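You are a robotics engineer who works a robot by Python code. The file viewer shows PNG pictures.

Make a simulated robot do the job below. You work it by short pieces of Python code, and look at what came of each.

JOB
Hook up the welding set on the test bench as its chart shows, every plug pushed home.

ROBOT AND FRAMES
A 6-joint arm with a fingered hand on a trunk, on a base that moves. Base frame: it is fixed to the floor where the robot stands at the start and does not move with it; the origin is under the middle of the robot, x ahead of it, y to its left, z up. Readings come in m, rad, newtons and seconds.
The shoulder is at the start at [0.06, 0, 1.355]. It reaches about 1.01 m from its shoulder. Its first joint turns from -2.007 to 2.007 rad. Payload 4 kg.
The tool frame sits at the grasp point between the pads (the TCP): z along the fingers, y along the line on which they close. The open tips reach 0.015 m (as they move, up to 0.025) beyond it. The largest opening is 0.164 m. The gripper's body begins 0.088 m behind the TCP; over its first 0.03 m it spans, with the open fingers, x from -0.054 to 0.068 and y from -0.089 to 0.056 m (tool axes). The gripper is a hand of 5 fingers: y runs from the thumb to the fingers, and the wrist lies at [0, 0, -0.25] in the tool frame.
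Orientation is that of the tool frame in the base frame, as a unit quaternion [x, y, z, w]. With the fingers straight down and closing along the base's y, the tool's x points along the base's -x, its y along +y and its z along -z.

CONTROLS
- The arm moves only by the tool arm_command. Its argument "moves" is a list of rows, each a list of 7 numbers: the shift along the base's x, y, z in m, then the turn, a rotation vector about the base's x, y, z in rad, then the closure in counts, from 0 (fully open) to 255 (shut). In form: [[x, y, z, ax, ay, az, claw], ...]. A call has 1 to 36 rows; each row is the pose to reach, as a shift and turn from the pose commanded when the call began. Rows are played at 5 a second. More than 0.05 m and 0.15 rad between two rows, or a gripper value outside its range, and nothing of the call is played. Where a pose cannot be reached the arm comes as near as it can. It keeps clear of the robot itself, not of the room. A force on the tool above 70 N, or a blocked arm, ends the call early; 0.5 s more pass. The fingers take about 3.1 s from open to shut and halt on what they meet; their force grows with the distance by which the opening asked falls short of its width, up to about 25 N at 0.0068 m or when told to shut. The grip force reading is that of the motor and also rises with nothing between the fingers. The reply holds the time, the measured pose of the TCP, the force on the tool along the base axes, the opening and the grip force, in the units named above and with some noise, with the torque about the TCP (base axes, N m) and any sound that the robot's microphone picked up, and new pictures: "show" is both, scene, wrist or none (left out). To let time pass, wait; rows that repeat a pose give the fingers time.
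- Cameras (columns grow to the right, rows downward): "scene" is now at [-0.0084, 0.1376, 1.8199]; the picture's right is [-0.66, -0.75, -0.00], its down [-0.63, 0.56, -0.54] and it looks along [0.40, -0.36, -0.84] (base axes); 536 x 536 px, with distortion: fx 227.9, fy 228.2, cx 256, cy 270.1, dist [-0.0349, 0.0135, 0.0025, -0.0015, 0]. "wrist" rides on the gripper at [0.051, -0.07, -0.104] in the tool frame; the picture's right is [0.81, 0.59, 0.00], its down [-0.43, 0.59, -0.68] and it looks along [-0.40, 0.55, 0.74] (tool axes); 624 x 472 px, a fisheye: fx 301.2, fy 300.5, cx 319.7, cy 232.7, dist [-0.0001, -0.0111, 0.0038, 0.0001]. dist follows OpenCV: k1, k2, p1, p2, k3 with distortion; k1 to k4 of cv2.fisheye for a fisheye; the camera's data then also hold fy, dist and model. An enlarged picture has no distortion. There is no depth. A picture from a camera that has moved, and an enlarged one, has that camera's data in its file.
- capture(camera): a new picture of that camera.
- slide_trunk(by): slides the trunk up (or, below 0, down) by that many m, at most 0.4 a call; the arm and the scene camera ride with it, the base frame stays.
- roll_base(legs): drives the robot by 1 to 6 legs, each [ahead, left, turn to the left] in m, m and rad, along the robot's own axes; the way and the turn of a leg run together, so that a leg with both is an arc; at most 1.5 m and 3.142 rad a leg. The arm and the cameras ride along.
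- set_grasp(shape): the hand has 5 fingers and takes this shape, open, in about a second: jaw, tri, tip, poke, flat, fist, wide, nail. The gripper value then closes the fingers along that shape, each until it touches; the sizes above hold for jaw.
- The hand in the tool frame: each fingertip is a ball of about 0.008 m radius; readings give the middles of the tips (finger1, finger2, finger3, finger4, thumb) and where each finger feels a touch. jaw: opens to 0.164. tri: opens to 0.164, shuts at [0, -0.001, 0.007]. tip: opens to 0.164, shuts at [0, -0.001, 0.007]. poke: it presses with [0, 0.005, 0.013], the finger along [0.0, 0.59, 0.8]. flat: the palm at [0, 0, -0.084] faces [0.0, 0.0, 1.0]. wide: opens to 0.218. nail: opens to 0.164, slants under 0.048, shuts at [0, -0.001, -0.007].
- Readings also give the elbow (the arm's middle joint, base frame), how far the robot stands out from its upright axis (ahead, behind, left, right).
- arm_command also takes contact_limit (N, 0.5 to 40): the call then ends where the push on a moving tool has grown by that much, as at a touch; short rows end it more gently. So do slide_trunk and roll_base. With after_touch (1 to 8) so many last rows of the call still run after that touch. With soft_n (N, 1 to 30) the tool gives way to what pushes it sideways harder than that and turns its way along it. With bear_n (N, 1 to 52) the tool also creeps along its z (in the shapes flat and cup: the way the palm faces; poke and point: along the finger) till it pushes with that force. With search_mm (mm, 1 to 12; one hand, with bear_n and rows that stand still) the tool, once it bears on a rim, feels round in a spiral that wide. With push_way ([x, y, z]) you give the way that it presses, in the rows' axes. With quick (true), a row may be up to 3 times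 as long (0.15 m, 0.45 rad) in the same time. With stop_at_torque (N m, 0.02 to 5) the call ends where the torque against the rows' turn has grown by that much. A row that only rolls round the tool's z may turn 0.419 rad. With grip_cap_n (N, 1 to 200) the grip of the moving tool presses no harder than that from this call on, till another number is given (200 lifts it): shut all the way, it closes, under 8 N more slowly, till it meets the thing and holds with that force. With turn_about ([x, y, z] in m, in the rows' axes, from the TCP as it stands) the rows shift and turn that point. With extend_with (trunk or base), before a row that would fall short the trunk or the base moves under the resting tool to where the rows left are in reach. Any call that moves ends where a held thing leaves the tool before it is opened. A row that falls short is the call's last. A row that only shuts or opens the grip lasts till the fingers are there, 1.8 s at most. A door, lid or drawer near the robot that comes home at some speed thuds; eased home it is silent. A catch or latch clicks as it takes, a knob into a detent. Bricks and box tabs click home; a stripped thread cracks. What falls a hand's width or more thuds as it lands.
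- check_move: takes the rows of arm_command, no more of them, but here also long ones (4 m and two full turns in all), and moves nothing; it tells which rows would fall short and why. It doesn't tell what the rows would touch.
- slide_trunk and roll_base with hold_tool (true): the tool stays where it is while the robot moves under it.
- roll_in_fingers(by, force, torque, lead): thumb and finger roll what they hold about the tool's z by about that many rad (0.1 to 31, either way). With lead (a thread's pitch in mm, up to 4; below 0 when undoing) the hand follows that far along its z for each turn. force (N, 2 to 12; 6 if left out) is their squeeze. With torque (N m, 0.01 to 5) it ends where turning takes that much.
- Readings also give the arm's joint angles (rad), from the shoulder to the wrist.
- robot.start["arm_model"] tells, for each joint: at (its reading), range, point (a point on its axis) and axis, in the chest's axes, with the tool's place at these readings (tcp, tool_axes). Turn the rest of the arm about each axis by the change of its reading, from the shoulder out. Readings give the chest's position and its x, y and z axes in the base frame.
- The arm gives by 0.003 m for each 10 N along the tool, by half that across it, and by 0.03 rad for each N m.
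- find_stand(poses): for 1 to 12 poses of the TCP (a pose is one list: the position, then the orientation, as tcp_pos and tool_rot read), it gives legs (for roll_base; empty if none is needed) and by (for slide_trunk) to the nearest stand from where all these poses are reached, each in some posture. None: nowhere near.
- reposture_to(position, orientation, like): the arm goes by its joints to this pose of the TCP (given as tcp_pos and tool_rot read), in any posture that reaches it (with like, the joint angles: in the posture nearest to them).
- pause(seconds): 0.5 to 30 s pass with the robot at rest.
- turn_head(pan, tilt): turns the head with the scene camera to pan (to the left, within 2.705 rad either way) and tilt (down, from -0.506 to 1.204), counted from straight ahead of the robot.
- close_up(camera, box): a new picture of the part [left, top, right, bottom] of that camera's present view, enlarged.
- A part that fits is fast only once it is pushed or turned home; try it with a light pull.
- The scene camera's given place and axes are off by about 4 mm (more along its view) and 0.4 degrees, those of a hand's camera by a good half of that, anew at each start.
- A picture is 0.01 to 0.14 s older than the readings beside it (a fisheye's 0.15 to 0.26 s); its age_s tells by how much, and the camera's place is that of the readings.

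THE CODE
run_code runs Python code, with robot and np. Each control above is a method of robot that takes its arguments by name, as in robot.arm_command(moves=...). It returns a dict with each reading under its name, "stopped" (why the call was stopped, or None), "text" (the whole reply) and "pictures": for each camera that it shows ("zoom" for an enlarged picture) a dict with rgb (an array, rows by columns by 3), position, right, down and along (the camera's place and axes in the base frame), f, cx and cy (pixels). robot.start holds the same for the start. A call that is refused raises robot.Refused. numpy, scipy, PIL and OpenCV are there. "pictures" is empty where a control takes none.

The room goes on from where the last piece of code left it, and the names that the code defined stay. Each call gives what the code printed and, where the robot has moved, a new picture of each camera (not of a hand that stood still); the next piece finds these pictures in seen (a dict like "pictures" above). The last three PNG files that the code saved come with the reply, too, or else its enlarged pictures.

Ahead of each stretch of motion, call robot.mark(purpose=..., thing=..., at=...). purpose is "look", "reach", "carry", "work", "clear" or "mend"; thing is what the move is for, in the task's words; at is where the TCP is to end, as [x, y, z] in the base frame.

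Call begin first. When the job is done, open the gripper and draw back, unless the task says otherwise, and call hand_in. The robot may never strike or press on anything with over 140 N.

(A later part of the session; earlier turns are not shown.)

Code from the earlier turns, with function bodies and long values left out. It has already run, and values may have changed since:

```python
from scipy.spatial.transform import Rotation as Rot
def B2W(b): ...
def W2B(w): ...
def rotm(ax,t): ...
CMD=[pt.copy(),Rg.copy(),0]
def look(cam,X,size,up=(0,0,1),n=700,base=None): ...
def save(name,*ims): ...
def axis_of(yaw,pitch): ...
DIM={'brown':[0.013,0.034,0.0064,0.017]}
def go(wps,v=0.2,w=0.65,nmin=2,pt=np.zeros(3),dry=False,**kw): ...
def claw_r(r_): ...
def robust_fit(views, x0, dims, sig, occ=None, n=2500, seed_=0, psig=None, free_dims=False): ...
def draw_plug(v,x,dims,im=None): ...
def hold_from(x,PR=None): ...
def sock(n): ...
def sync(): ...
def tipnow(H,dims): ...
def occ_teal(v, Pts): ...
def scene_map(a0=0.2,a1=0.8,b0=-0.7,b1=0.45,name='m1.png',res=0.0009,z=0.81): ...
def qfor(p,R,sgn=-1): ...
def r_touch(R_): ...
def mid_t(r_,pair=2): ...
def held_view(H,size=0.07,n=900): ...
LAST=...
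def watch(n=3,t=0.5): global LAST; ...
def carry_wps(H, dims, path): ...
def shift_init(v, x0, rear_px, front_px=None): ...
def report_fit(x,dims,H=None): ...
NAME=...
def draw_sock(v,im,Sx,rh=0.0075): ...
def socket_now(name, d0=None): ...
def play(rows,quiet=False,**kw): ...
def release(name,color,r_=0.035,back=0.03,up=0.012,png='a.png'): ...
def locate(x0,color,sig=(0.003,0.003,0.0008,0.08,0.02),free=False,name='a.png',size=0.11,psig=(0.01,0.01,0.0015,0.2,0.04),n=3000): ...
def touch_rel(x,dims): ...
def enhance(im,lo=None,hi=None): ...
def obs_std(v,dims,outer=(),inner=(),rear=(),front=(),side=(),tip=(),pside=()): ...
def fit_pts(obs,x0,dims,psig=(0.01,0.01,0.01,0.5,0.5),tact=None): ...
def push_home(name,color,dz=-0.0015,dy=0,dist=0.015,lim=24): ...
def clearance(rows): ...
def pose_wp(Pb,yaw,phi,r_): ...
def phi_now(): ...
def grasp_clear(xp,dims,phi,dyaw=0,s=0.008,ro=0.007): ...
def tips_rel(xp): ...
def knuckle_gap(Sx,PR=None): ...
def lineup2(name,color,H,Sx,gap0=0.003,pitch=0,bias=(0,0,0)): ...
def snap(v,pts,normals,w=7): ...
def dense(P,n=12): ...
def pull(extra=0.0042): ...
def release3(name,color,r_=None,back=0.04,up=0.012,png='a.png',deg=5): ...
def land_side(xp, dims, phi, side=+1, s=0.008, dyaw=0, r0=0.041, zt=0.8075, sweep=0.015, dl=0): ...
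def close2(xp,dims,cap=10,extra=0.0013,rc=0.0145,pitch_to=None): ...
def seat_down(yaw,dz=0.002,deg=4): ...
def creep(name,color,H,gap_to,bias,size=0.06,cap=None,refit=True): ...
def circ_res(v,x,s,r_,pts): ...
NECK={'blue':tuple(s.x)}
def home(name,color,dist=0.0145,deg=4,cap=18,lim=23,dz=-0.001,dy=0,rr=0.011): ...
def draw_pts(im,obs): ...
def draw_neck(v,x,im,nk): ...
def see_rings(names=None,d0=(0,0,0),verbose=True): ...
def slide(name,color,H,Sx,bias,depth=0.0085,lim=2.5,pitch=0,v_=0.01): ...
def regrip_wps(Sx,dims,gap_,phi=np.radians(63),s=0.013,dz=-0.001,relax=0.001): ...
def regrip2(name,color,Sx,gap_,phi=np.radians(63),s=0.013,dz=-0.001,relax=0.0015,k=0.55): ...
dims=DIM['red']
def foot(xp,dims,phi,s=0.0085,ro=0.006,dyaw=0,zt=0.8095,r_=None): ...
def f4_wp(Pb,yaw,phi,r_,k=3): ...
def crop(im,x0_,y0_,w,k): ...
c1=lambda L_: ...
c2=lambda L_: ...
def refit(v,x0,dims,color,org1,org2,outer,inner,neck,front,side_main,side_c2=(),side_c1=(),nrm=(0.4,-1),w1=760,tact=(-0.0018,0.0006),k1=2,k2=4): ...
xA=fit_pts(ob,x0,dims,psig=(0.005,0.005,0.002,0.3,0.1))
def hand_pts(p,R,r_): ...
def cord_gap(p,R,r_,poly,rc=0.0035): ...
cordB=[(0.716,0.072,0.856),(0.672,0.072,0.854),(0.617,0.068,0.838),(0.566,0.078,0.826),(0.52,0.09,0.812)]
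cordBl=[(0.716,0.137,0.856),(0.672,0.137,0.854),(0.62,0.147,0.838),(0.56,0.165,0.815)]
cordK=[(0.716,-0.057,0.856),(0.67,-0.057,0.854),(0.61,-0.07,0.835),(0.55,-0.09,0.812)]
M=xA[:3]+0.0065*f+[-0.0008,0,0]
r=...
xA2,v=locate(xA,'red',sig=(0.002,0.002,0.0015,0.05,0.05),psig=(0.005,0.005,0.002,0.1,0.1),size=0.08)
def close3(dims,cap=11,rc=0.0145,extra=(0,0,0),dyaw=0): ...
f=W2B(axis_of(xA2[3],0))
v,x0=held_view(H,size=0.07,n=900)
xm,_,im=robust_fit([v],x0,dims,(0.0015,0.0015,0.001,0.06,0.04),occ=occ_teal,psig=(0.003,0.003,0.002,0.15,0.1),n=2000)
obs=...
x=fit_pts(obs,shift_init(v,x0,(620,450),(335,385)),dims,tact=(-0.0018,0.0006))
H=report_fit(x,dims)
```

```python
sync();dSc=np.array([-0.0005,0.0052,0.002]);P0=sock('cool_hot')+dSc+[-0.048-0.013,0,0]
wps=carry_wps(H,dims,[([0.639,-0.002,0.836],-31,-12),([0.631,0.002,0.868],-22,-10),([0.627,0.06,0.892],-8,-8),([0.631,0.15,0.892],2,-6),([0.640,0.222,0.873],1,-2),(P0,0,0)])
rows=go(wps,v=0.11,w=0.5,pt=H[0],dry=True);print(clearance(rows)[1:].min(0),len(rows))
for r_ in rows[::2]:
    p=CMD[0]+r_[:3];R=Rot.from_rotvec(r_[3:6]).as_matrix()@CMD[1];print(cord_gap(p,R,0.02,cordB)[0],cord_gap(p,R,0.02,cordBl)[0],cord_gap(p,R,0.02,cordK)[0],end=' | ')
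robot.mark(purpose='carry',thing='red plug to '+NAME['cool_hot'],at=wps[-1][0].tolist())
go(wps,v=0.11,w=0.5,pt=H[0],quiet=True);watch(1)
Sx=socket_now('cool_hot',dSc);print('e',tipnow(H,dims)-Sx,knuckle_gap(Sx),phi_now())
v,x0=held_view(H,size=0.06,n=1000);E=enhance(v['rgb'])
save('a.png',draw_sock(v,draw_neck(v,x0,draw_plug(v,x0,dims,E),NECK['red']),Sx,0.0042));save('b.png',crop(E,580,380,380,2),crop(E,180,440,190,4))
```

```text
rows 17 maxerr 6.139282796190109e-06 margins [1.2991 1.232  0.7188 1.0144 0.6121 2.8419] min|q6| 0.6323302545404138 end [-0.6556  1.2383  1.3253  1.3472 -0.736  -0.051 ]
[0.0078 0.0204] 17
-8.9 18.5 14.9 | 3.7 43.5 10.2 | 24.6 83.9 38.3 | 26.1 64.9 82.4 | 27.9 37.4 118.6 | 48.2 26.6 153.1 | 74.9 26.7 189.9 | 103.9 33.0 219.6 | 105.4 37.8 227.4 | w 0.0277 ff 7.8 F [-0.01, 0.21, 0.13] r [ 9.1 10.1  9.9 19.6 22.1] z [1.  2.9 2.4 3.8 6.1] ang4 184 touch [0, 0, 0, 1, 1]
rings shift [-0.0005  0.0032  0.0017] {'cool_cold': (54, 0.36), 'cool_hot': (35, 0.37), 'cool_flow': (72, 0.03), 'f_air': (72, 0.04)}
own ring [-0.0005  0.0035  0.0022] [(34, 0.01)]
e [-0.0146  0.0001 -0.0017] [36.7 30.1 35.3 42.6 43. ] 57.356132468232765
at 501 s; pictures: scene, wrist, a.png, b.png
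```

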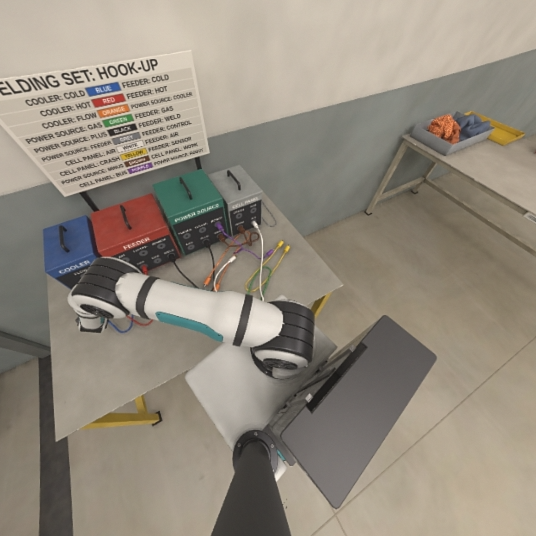

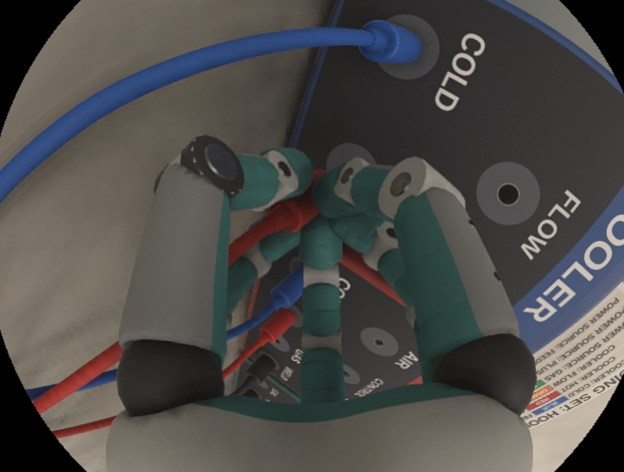

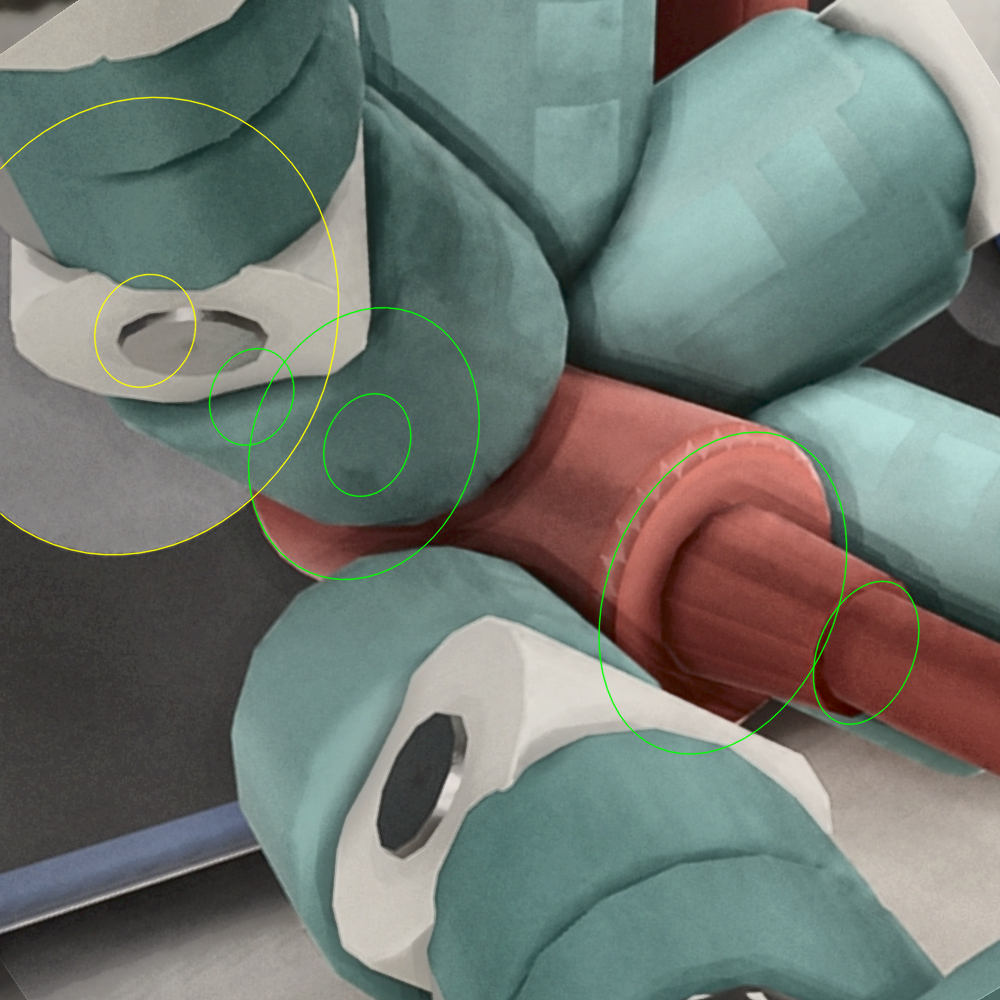

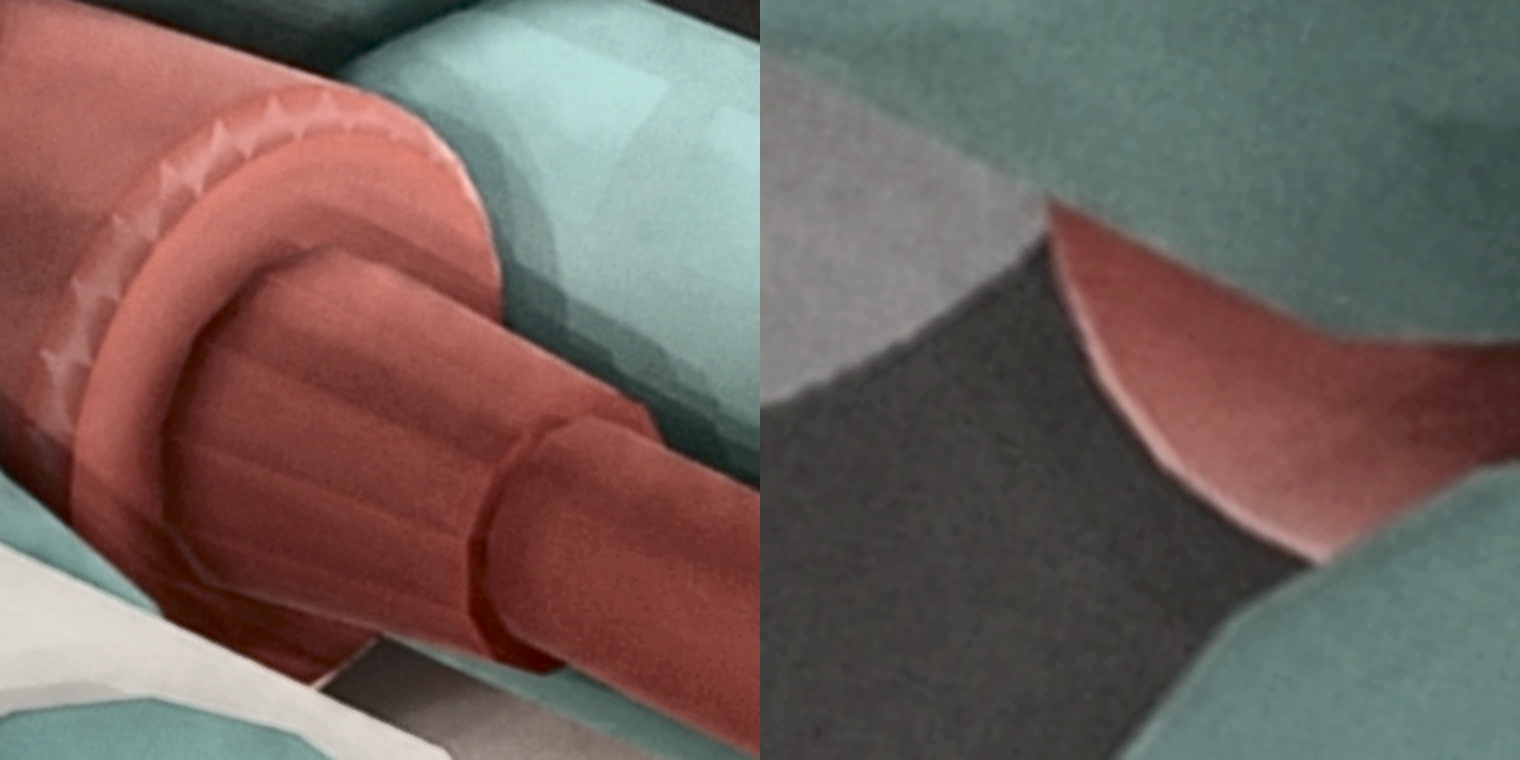

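```python
x,H=refit(v,x0,dims,'red',(580,380),(180,440),
 outer=[(345,85),(300,85),(250,98),(200,125),(150,168),(100,230),(62,300),(38,365)],
 inner=[(400,140),(355,128),(305,135),(250,158),(200,195),(155,245),(118,305),(90,375),(73,450),(72,520),(450,168),(485,220),(500,290),(375,640),(325,683)],
 neck=[(635,400),(590,402),(545,420),(505,460),(478,510),(467,570),(472,620),(497,657),(540,672),(660,435)],
 front=[(1047,210),(1055,280),(1082,350),(1120,415),(1160,465)],side_c2=[(1230,517),(1300,557)],
 side_main=[(590,373),(630,383),(670,393),(710,404),(740,414)])
dS=Sx-sock('cool_hot');bias=np.zeros(3)
lineup2('cool_hot','red',H,Sx,gap0=0.003,pitch=0,bias=bias)
Sx=socket_now('cool_hot');print('e',tipnow(H,dims)-Sx-bias,knuckle_gap(Sx),phi_now())
v,x0=held_view(H,size=0.06,n=900);save('b.png',draw_sock(v,draw_neck(v,x0,draw_plug(v,x0,dims,enhance(v['rgb'])),NECK['red']),Sx,0.0042))
```

```text
rms 0.98 sd [0.0002 0.0002 0.0001 0.004  0.0041]
plug [0.6532 0.2362 0.856 ] [ 0.5177 -0.1046] tips s [15.2 20.9 16.4  9.1  9. ] radial [13.2 17.9 17.3 18.  12.7] phi_eff 57
tips (s,l,u) [[15.2, 6.0, 11.8], [20.9, -2.6, 17.7], [16.4, -12.5, 12.0], [9.1, -17.9, -1.9], [9.0, 10.2, -7.6]]
touch (s,l,u) [None, None, None, [9.0, -12.6, -1.3], [8.3, 4.8, -3.9]]
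tip-S [-0.0153  0.0014 -0.0013]
finger gaps at lineup [24.3 17.9 23.1 30.4 30.5]
w 0.0277 ff 8.1 F [0.05, 0.05, -0.2] r [ 9.1 10.1  9.9 19.6 22.1] z [1.  2.9 2.4 3.8 6.1] ang4 184 touch [0, 0, 0, 1, 1]
rings shift [-0.0008  0.0038  0.0015] {'cool_cold': (54, 0.33), 'cool_flow': (72, 0.07), 'f_cold': (30, 0.17), 'f_air': (72, 0.09)}
own ring [-0.0009  0.0041  0.0019] [(27, 0.02)]
e [-0.002  -0.0006  0.0006] [23.3 16.8 22.1 29.5 29.5] 57.31111089967746
at 502 s; pictures: scene, wrist, a.png, b.png
```

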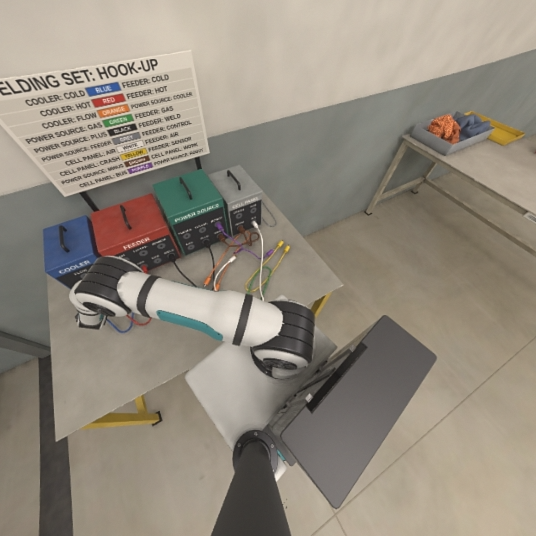

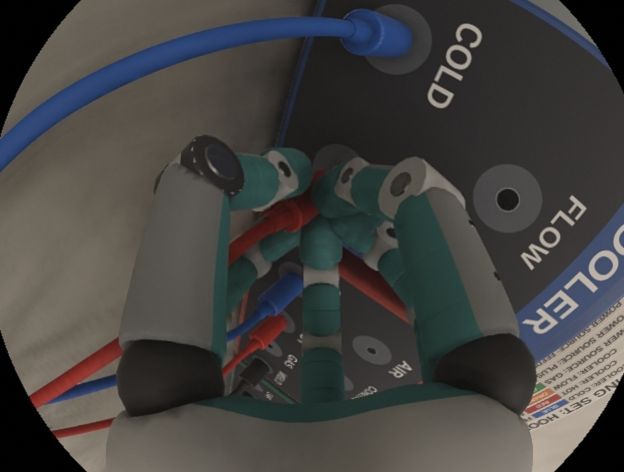

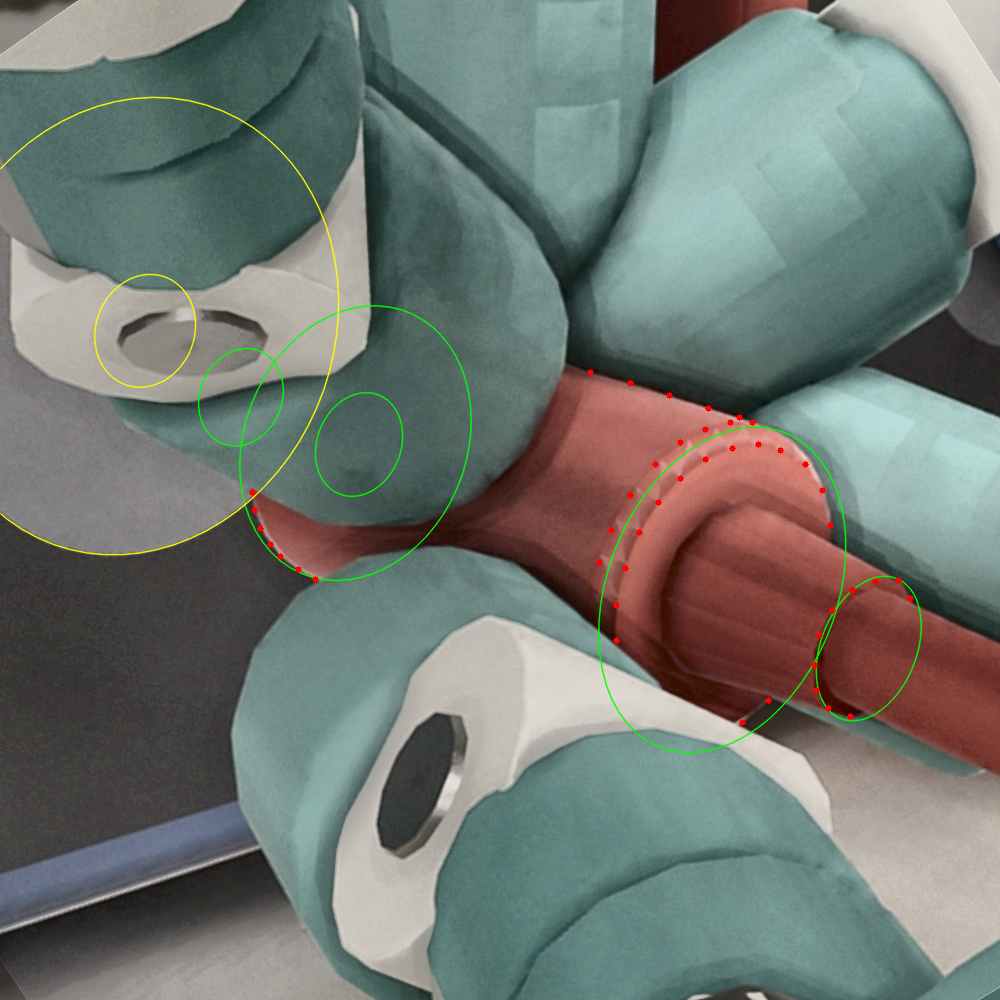

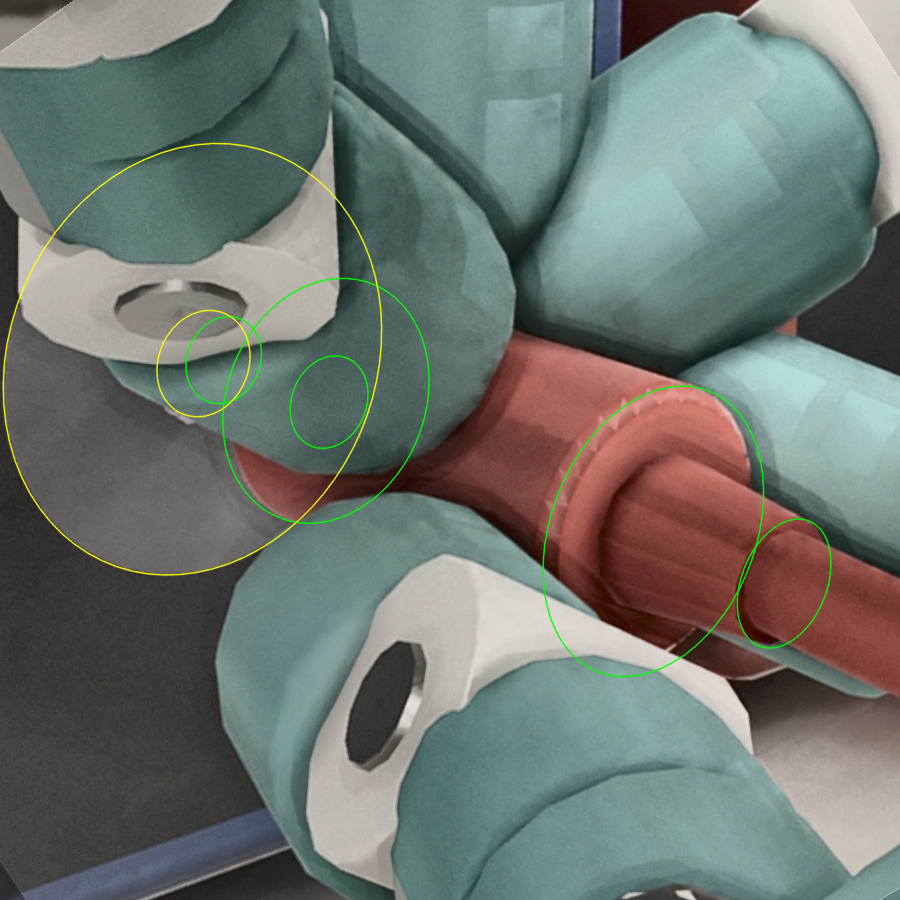

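```python
dS=Sx-sock('cool_hot')
Sx,v=slide('cool_hot','red',H,Sx,bias,depth=0.0105,lim=4.5,pitch=0,v_=0.012)
```

```text
STOPPED stopped in row 6: the force on the tool changed by as much as was asked; the commanded pose now lies on the row's line, as far along as the tool got
e [-0.002  -0.0006  0.0006] F [ 0.702  -0.8701  0.    ]
w 0.0263 ff 7.7 F [1.03, -1.16, -0.02] r [ 9.1 10.3 10.6 19.8 21.3] z [1.  2.9 2.9 3.9 5.8] ang4 183 touch [0, 0, 0, 1, 1]
rings shift [-0.0016  0.005   0.0007] {'cool_cold': (54, 0.22), 'cool_flow': (72, 0.1), 'f_cold': (41, 0.13), 'f_air': (72, 0.04)}
own ring [-0.0015  0.005   0.001 ] [(20, 0.02)]
tip-S if unmoved in hand [0.0063 0.0012 0.0002] finger gaps [15.   8.4 13.3 21.1 21.2]
at 505 s; pictures: scene, wrist, a.png
```

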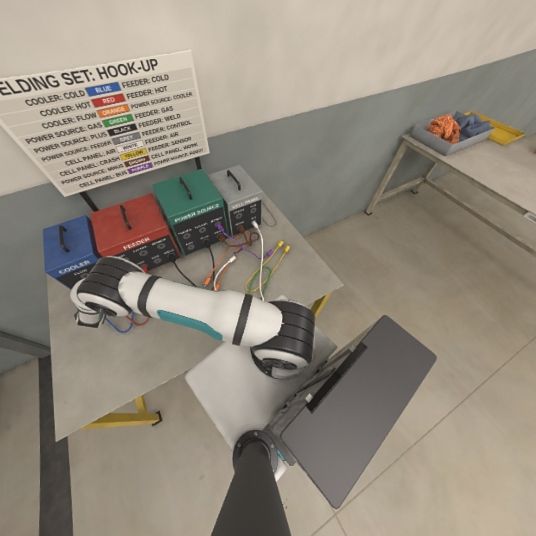

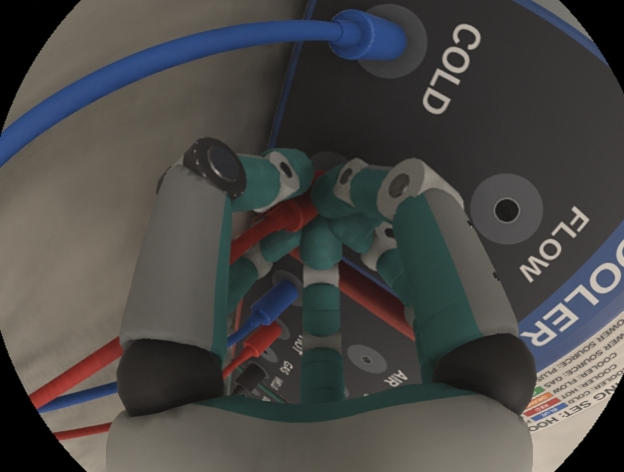

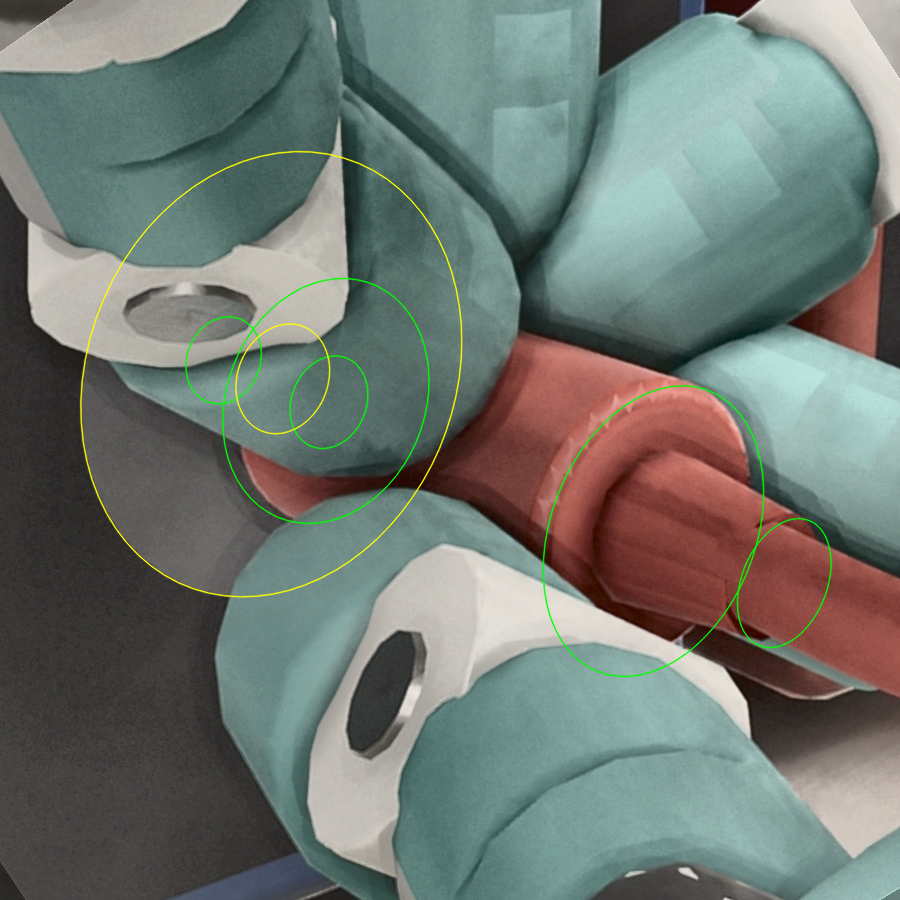

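```python
dS=Sx-sock('cool_hot');sync()
go([(CMD[0]+B2W([0.0042,-0.0006,0]),CMD[1],CMD[2])],v=0.015,quiet=True);watch(1);Sx=socket_now('cool_hot');e=tipnow(H,dims)-Sx;print(e,knuckle_gap(Sx));dS=Sx-sock('cool_hot')
F=-W2B(LAST['mean force'])[0]
if e[0]>0.007 and F<9:regrip2('cool_hot','red',Sx,0.014-e[0]+0.0003,relax=0.0012+max(F,0)*0.00045,dz=-0.001)
```

```text
w 0.0259 ff 10.9 F [-4.35, 0.01, 1.35] r [ 9.1  9.6 10.  19.6 20.6] z [1.  2.4 3.7 3.7 5.7] ang4 185 touch [0, 0, 1, 1, 1]
rings shift [-0.0009  0.0054  0.0007] {'cool_cold': (54, 0.33), 'cool_flow': (72, 0.06), 'f_cold': (41, 0.15), 'f_air': (72, 0.06)}
own ring [-0.0009  0.0057  0.0012] [(18, 0.02)]
[ 0.0082  0.0006 -0.0003] [13.   7.2 11.6 19.4 19. ]
w 0.0164 ff 25.8 F [0.68, 1.1, 3.77] r [ 7.4 12.7 16.  20.6 11.8] z [4.9 5.3 4.3 5.6 4.7] ang4 195 touch [1, 1, 1, 1, 1]
tips (s,l,u) [[14.5, 6.4, 7.2], [19.4, -1.7, 15.6], [15.1, -15.4, 9.8], [6.3, -13.5, -9.8], [8.7, 6.9, -3.5]]
touch (s,l,u) [[14.3, 3.8, 5.2], [22.1, -2.9, 9.4], [15.7, -12.4, 7.4], [8.0, -10.5, -6.2], [9.7, 2.7, -2.4]]
at 510 s; pictures: scene, wrist, a.png
```

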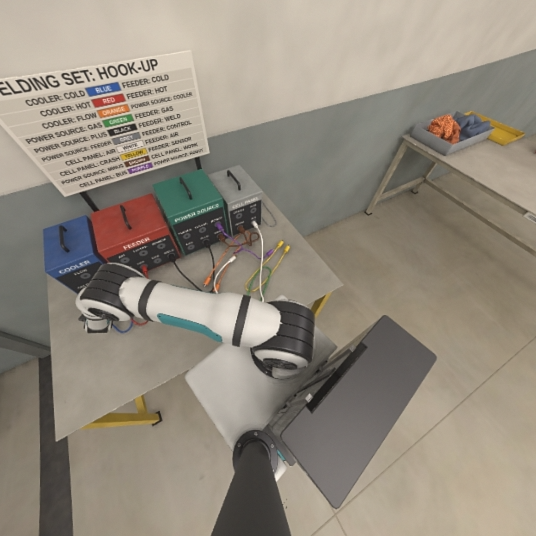

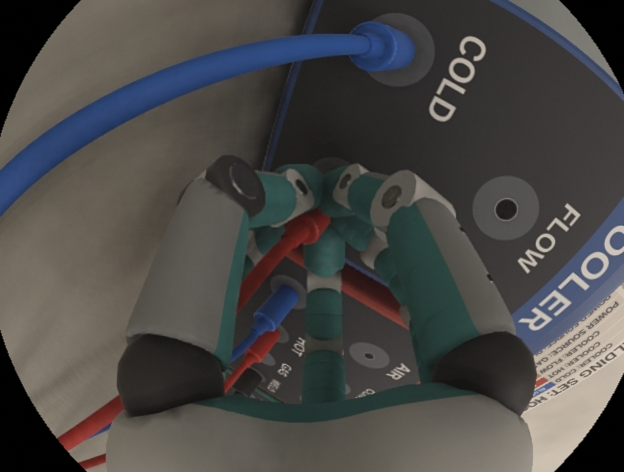

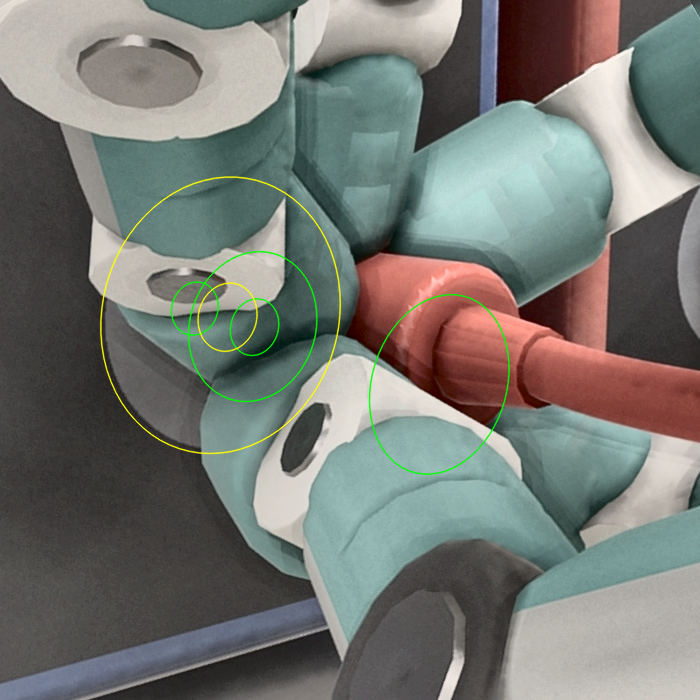

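```python
def finish(name,color,dy=0.0015,dz=-0.0008,dist=0.0165,lim=25):
    sync();ok=push_home(name,color,dz=dz,dy=dy,dist=dist,lim=lim)
    if not ok:watch(1);return None
    if W2B(LAST['wrist_force'])[0]<2.5:pull(0.0036)
    if W2B(LAST['wrist_force'])[0]>1.5:return release(name,color,r_=0.033)
out=finish('cool_hot','red')
L=scene_map(0.2,0.8,-0.7,0.45)
```

```text
>> heard: snap
push F [-17.7524  -2.141    8.4   ] advanced [ 0.0059  0.001  -0.    ] snap
pull F [2.0579 2.2924 4.8   ]
w 0.0498 ff 0.1 F [-0.07, -0.12, 0.07] r [32.3 32.2 32.2 32.1 33.2] z [6.5 6.2 6.7 7.1 7.3] ang4 197 touch []
rings shift [-0.0017  0.0056  0.0015] {'cool_cold': (54, 0.07), 'cool_hot': (40, 0.04), 'f_cold': (31, 0.15)}
n 37 med err mm 0.02
cool_hot red front of body minus socket [ 0.0007 -0.0007 -0.0005] angles [-0.0463  1.3959]
at 516 s; pictures: scene, wrist, a.png, m1.png
```

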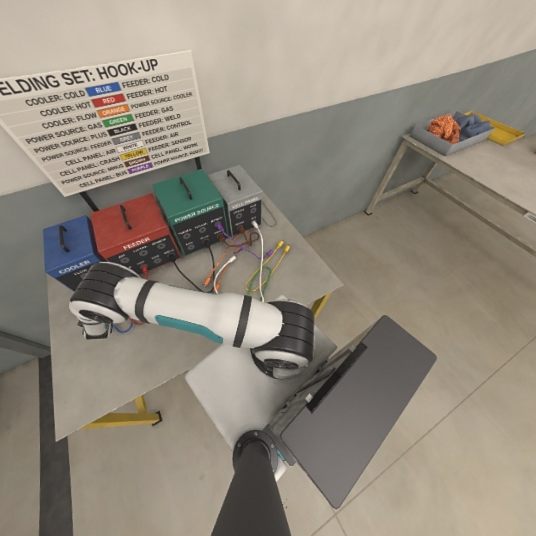

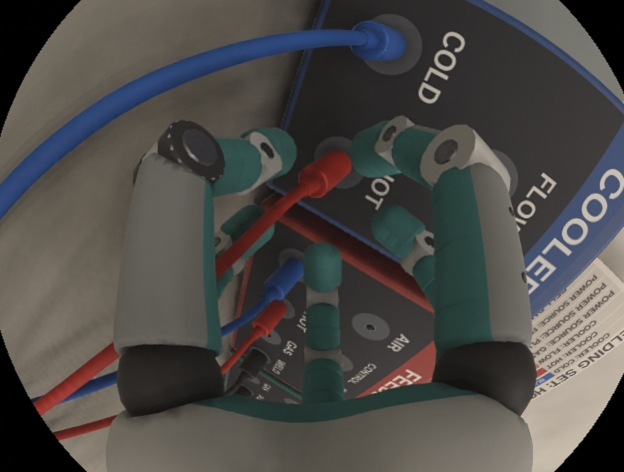

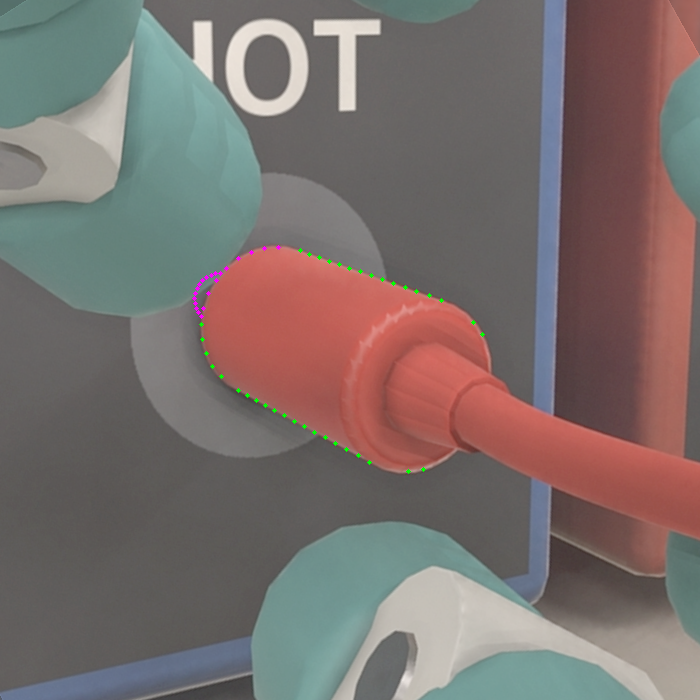

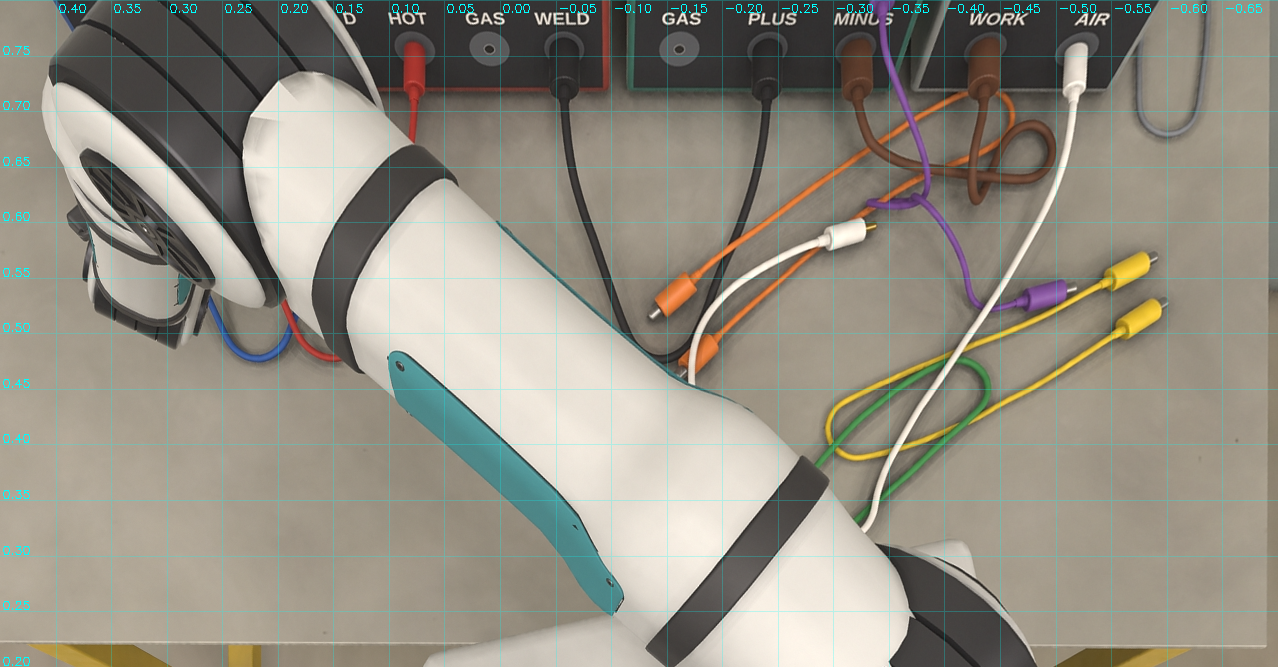

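```python
dims=DIM['green'];sync()
wps=[pose_wp([0.612,0.225,0.893],4,55,0.034),pose_wp([0.53,0.05,0.95],45,49,0.034),pose_wp([0.43,-0.19,0.925],100,47,0.034),pose_wp([0.385,-0.30,0.885],130,47,0.034)]
rows=go(wps,dry=True);print(clearance(rows).min(0));print(robot.check_move(moves=rows[:36].tolist())['text'][:200])
for hd in(120,135,150,165):
    print(hd,grasp_clear(np.r_[0.35,-0.27,0.809,np.radians(hd),0],dims,np.radians(47)),grasp_clear(np.r_[0.30,-0.29,0.809,np.radians(hd),0],dims,np.radians(47))[1])
L=scene_map(0.22,0.62,-0.6,-0.1,res=0.0004)
```

```text
rows 20 maxerr 7.316324490843916e-06 margins [1.2729 0.8681 0.2048 0.0497 0.2543 2.0451] min|q6| 0.5836238281998896 end [ 0.6767  0.8622  1.9179 -2.8126 -1.1595  0.7799]
[0.0407 0.0303]
every row is in reach
fingertips at the last pose, as now bent (base frame): [[0.275, -0.367, 0.913], [0.296, -0.34, 0.929], [0.33, -0.339, 0.912], [0.331, -0.365, 0.885], [0.297, -0.384, 0.885]]
120 (array([-0.0027,  0.2185]), array([ 0.7007,  1.0054,  2.0129, -2.6281, -0.9284,  0.7063])) [ 0.8103  0.9885  2.105  -2.7033 -0.8659  0.6516]
135 (array([-0.0027,  0.1851]), array([ 0.6109,  1.0183,  1.956 , -2.795 , -0.9777,  0.7004])) [ 0.7077  0.9954  2.0624 -2.864  -0.902   0.6544]
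150 (array([-0.0027,  0.1595]), array([ 0.5182,  1.0278,  1.9175, -2.9471, -1.0126,  0.6743])) [ 0.6034  0.9999  2.0371 -3.0127 -0.9243  0.6412]
165 (array([-0.0027,  0.1434]), array([ 0.4239,  1.0322,  1.8998, -3.0917, -1.0289,  0.637 ])) [ 0.4983  1.0009  2.0303  3.127  -0.93    0.6207]
at 516 s; pictures: scene, wrist, m1.png
```

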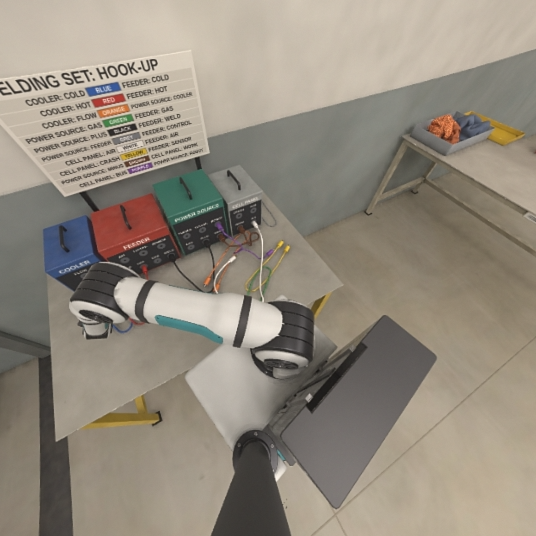

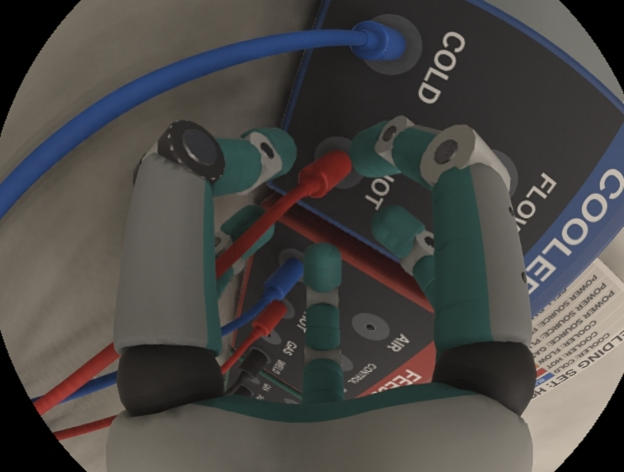

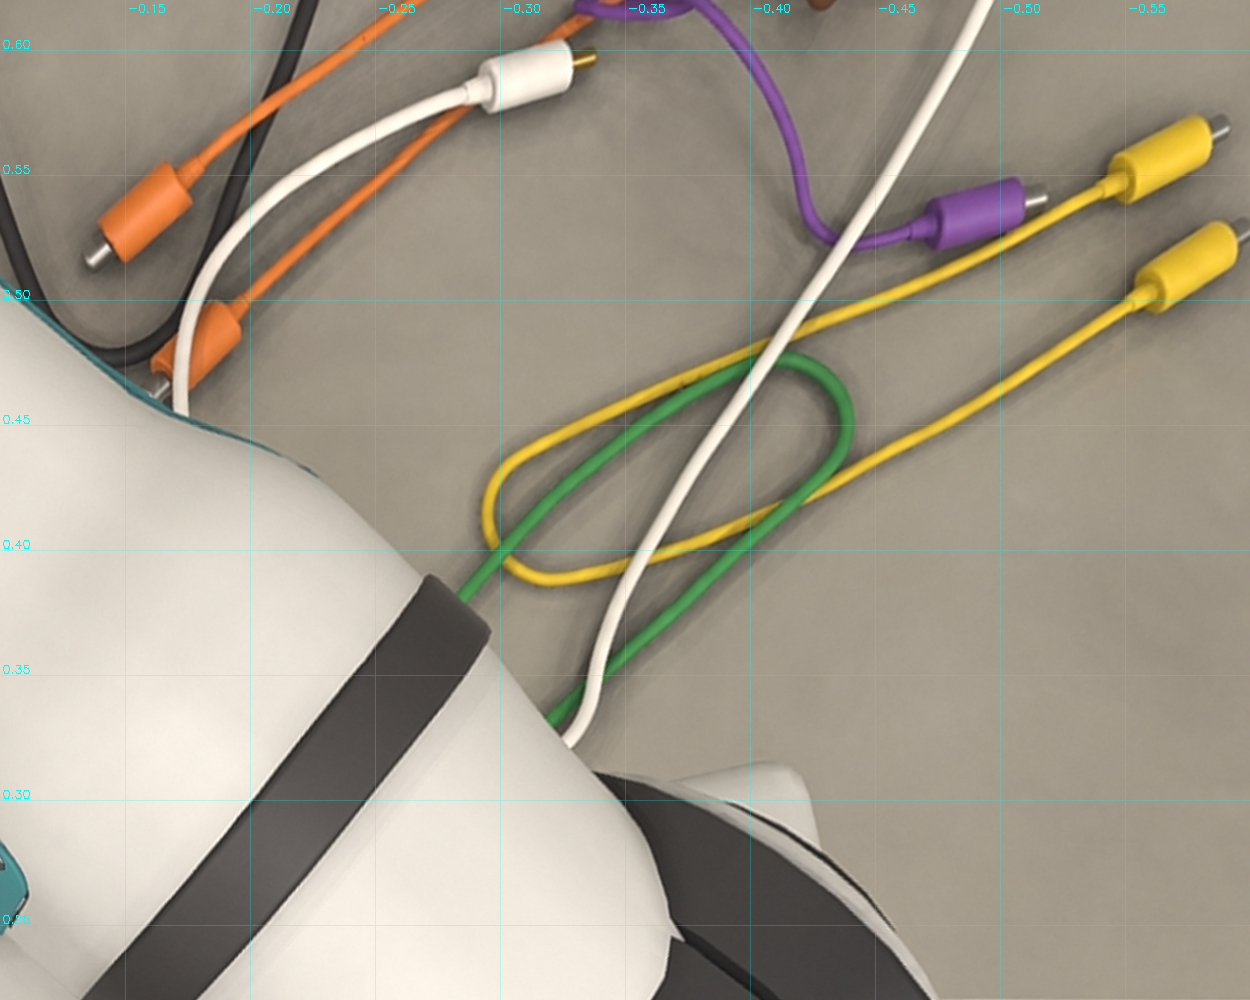

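```python
wps=[pose_wp([0.612,0.225,0.893],4,55,0.034),pose_wp([0.53,0.05,0.95],45,49,0.034),pose_wp([0.43,-0.19,0.915],100,47,0.034),pose_wp([0.385,-0.287,0.862],128,47,0.034)]
rows=go(wps,dry=True);print(clearance(rows).min(0))
robot.mark(purpose='reach',thing='first green plug',at=pose_wp([0.35,-0.26,0.81],132,47,0.033)[0].tolist())
go(wps,v=0.2,w=0.65,quiet=True,grip_cap_n=200);watch(1)
L=scene_map(0.20,0.60,-0.5,-0.05,res=0.0004)
v=look('wrist',B2W([0.33,-0.26,0.81]),0.2,n=900);save('a.png',enhance(v['rgb']))
```

```text
rows 20 maxerr 6.730443118374409e-06 margins [1.2729 0.8698 0.206  0.0963 0.3049 2.0592] min|q6| 0.583127470048913 end [ 0.663   0.9117  1.9165 -2.766  -1.1089  0.7783]
[0.0405 0.0302]
w 0.0517 ff 0.1 F [0.05, 0.09, 0.1] r [33.9 33.  33.4 33.7 34.3] z [5.6 6.9 5.6 6.8 7.5] ang4 198 touch []
at 522 s; pictures: scene, wrist, m1.png, a.png
```

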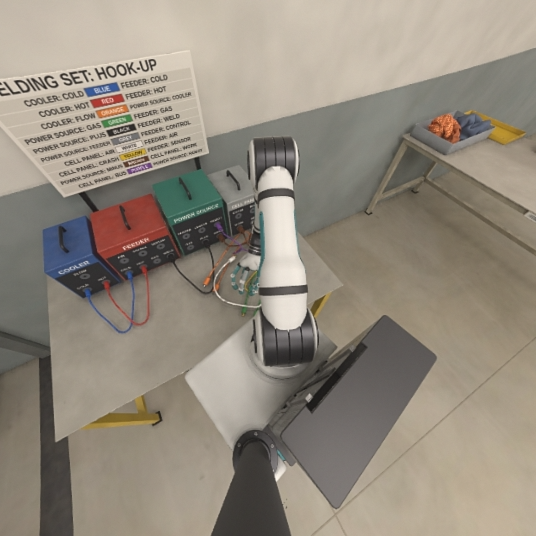

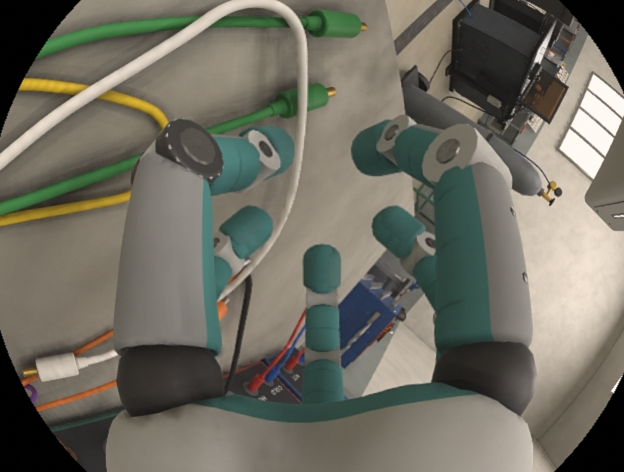

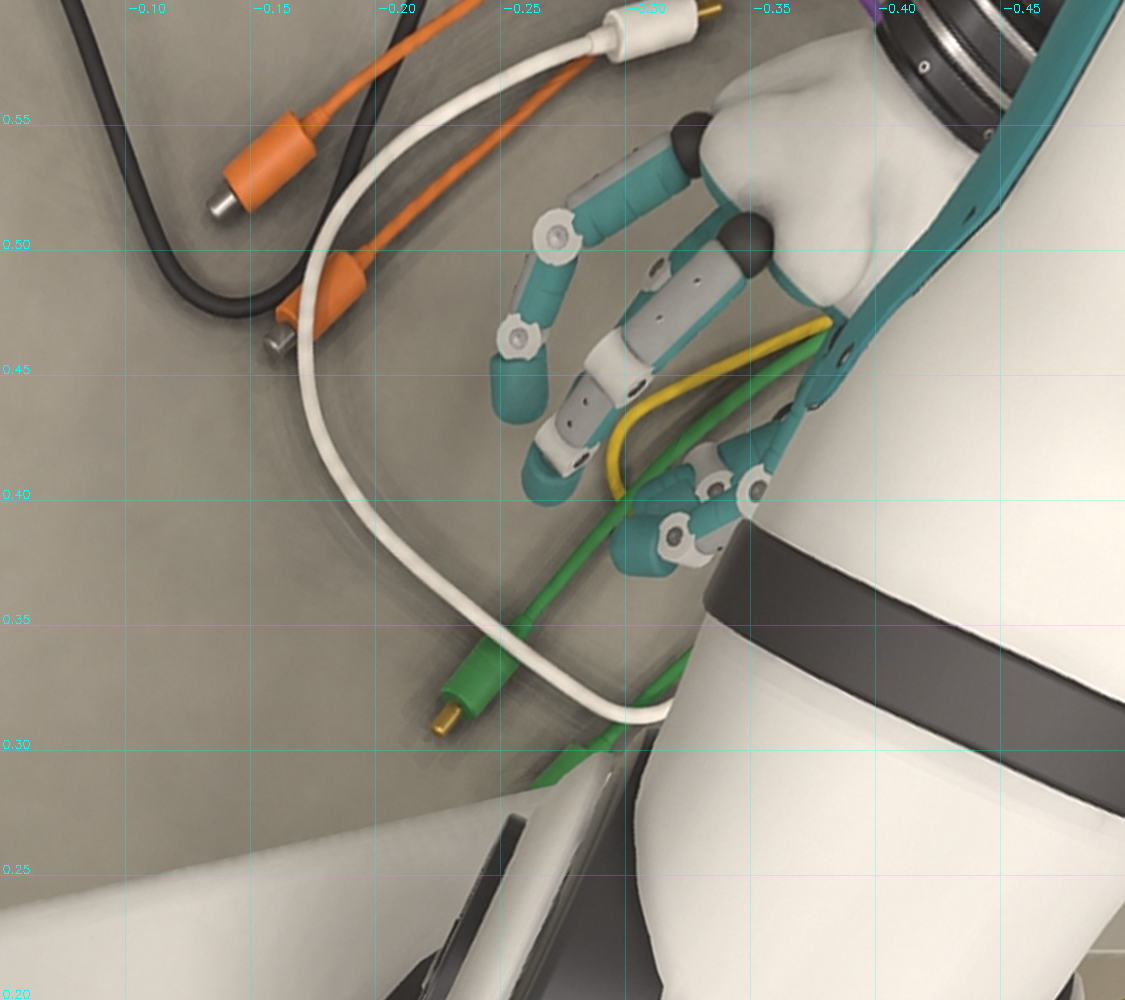

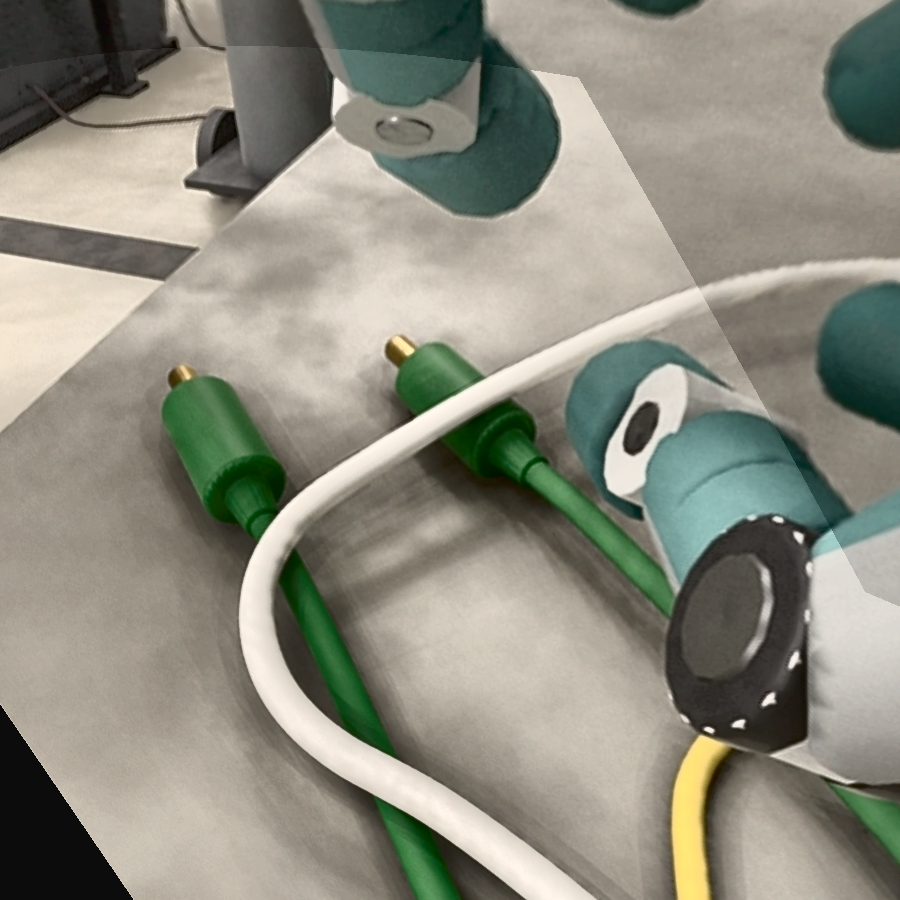

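```python
xg,vg=locate(np.r_[0.341,-0.250,0.809,np.radians(141),0],'green',size=0.09)
xg2,vg2=locate(np.r_[0.295,-0.283,0.809,np.radians(135),0],'green',sig=(0.005,0.005,0.0008,0.1,0.02),size=0.09,name='b.png')
f=W2B(axis_of(xg[3],0));l=np.array([-f[1],f[0],0])
for s_ in(-0.02,0.006,0.045):
    for hd in(135,140):
        M=xg[:3]+s_*f;M[2]=0.815;p,R,_=pose_wp(M,hd,47,0.035);print(s_,hd,qfor(p,R,-1))
```

```text
n 60 med err mm 0.03
green [ 0.3413 -0.2539  0.809 ] [141.2225   0.1963] [0.009  0.034  0.0034 0.014 ]
n 62 med err mm 0.02
green [ 0.2932 -0.2857  0.8099] [136.3619   0.2788] [0.009  0.034  0.0034 0.014 ]
-0.02 135 [ 0.6023  1.0078  1.934  -2.7965 -1.0057  0.7177]
-0.02 140 [ 0.5712  1.0123  1.9175 -2.8471 -1.0205  0.7094]
0.006 135 [ 0.5842  0.989   2.0086 -2.7674 -0.9523  0.6975]
0.006 140 [ 0.5515  0.9929  1.9921 -2.819  -0.9669  0.6935]
0.045 135 [ 0.5526  0.9678  2.1139 -2.7128 -0.8737  0.6597]
0.045 140 [ 0.5172  0.9707  2.0972 -2.7665 -0.8877  0.6628]
at 522 s; pictures: a.png, b.png
```

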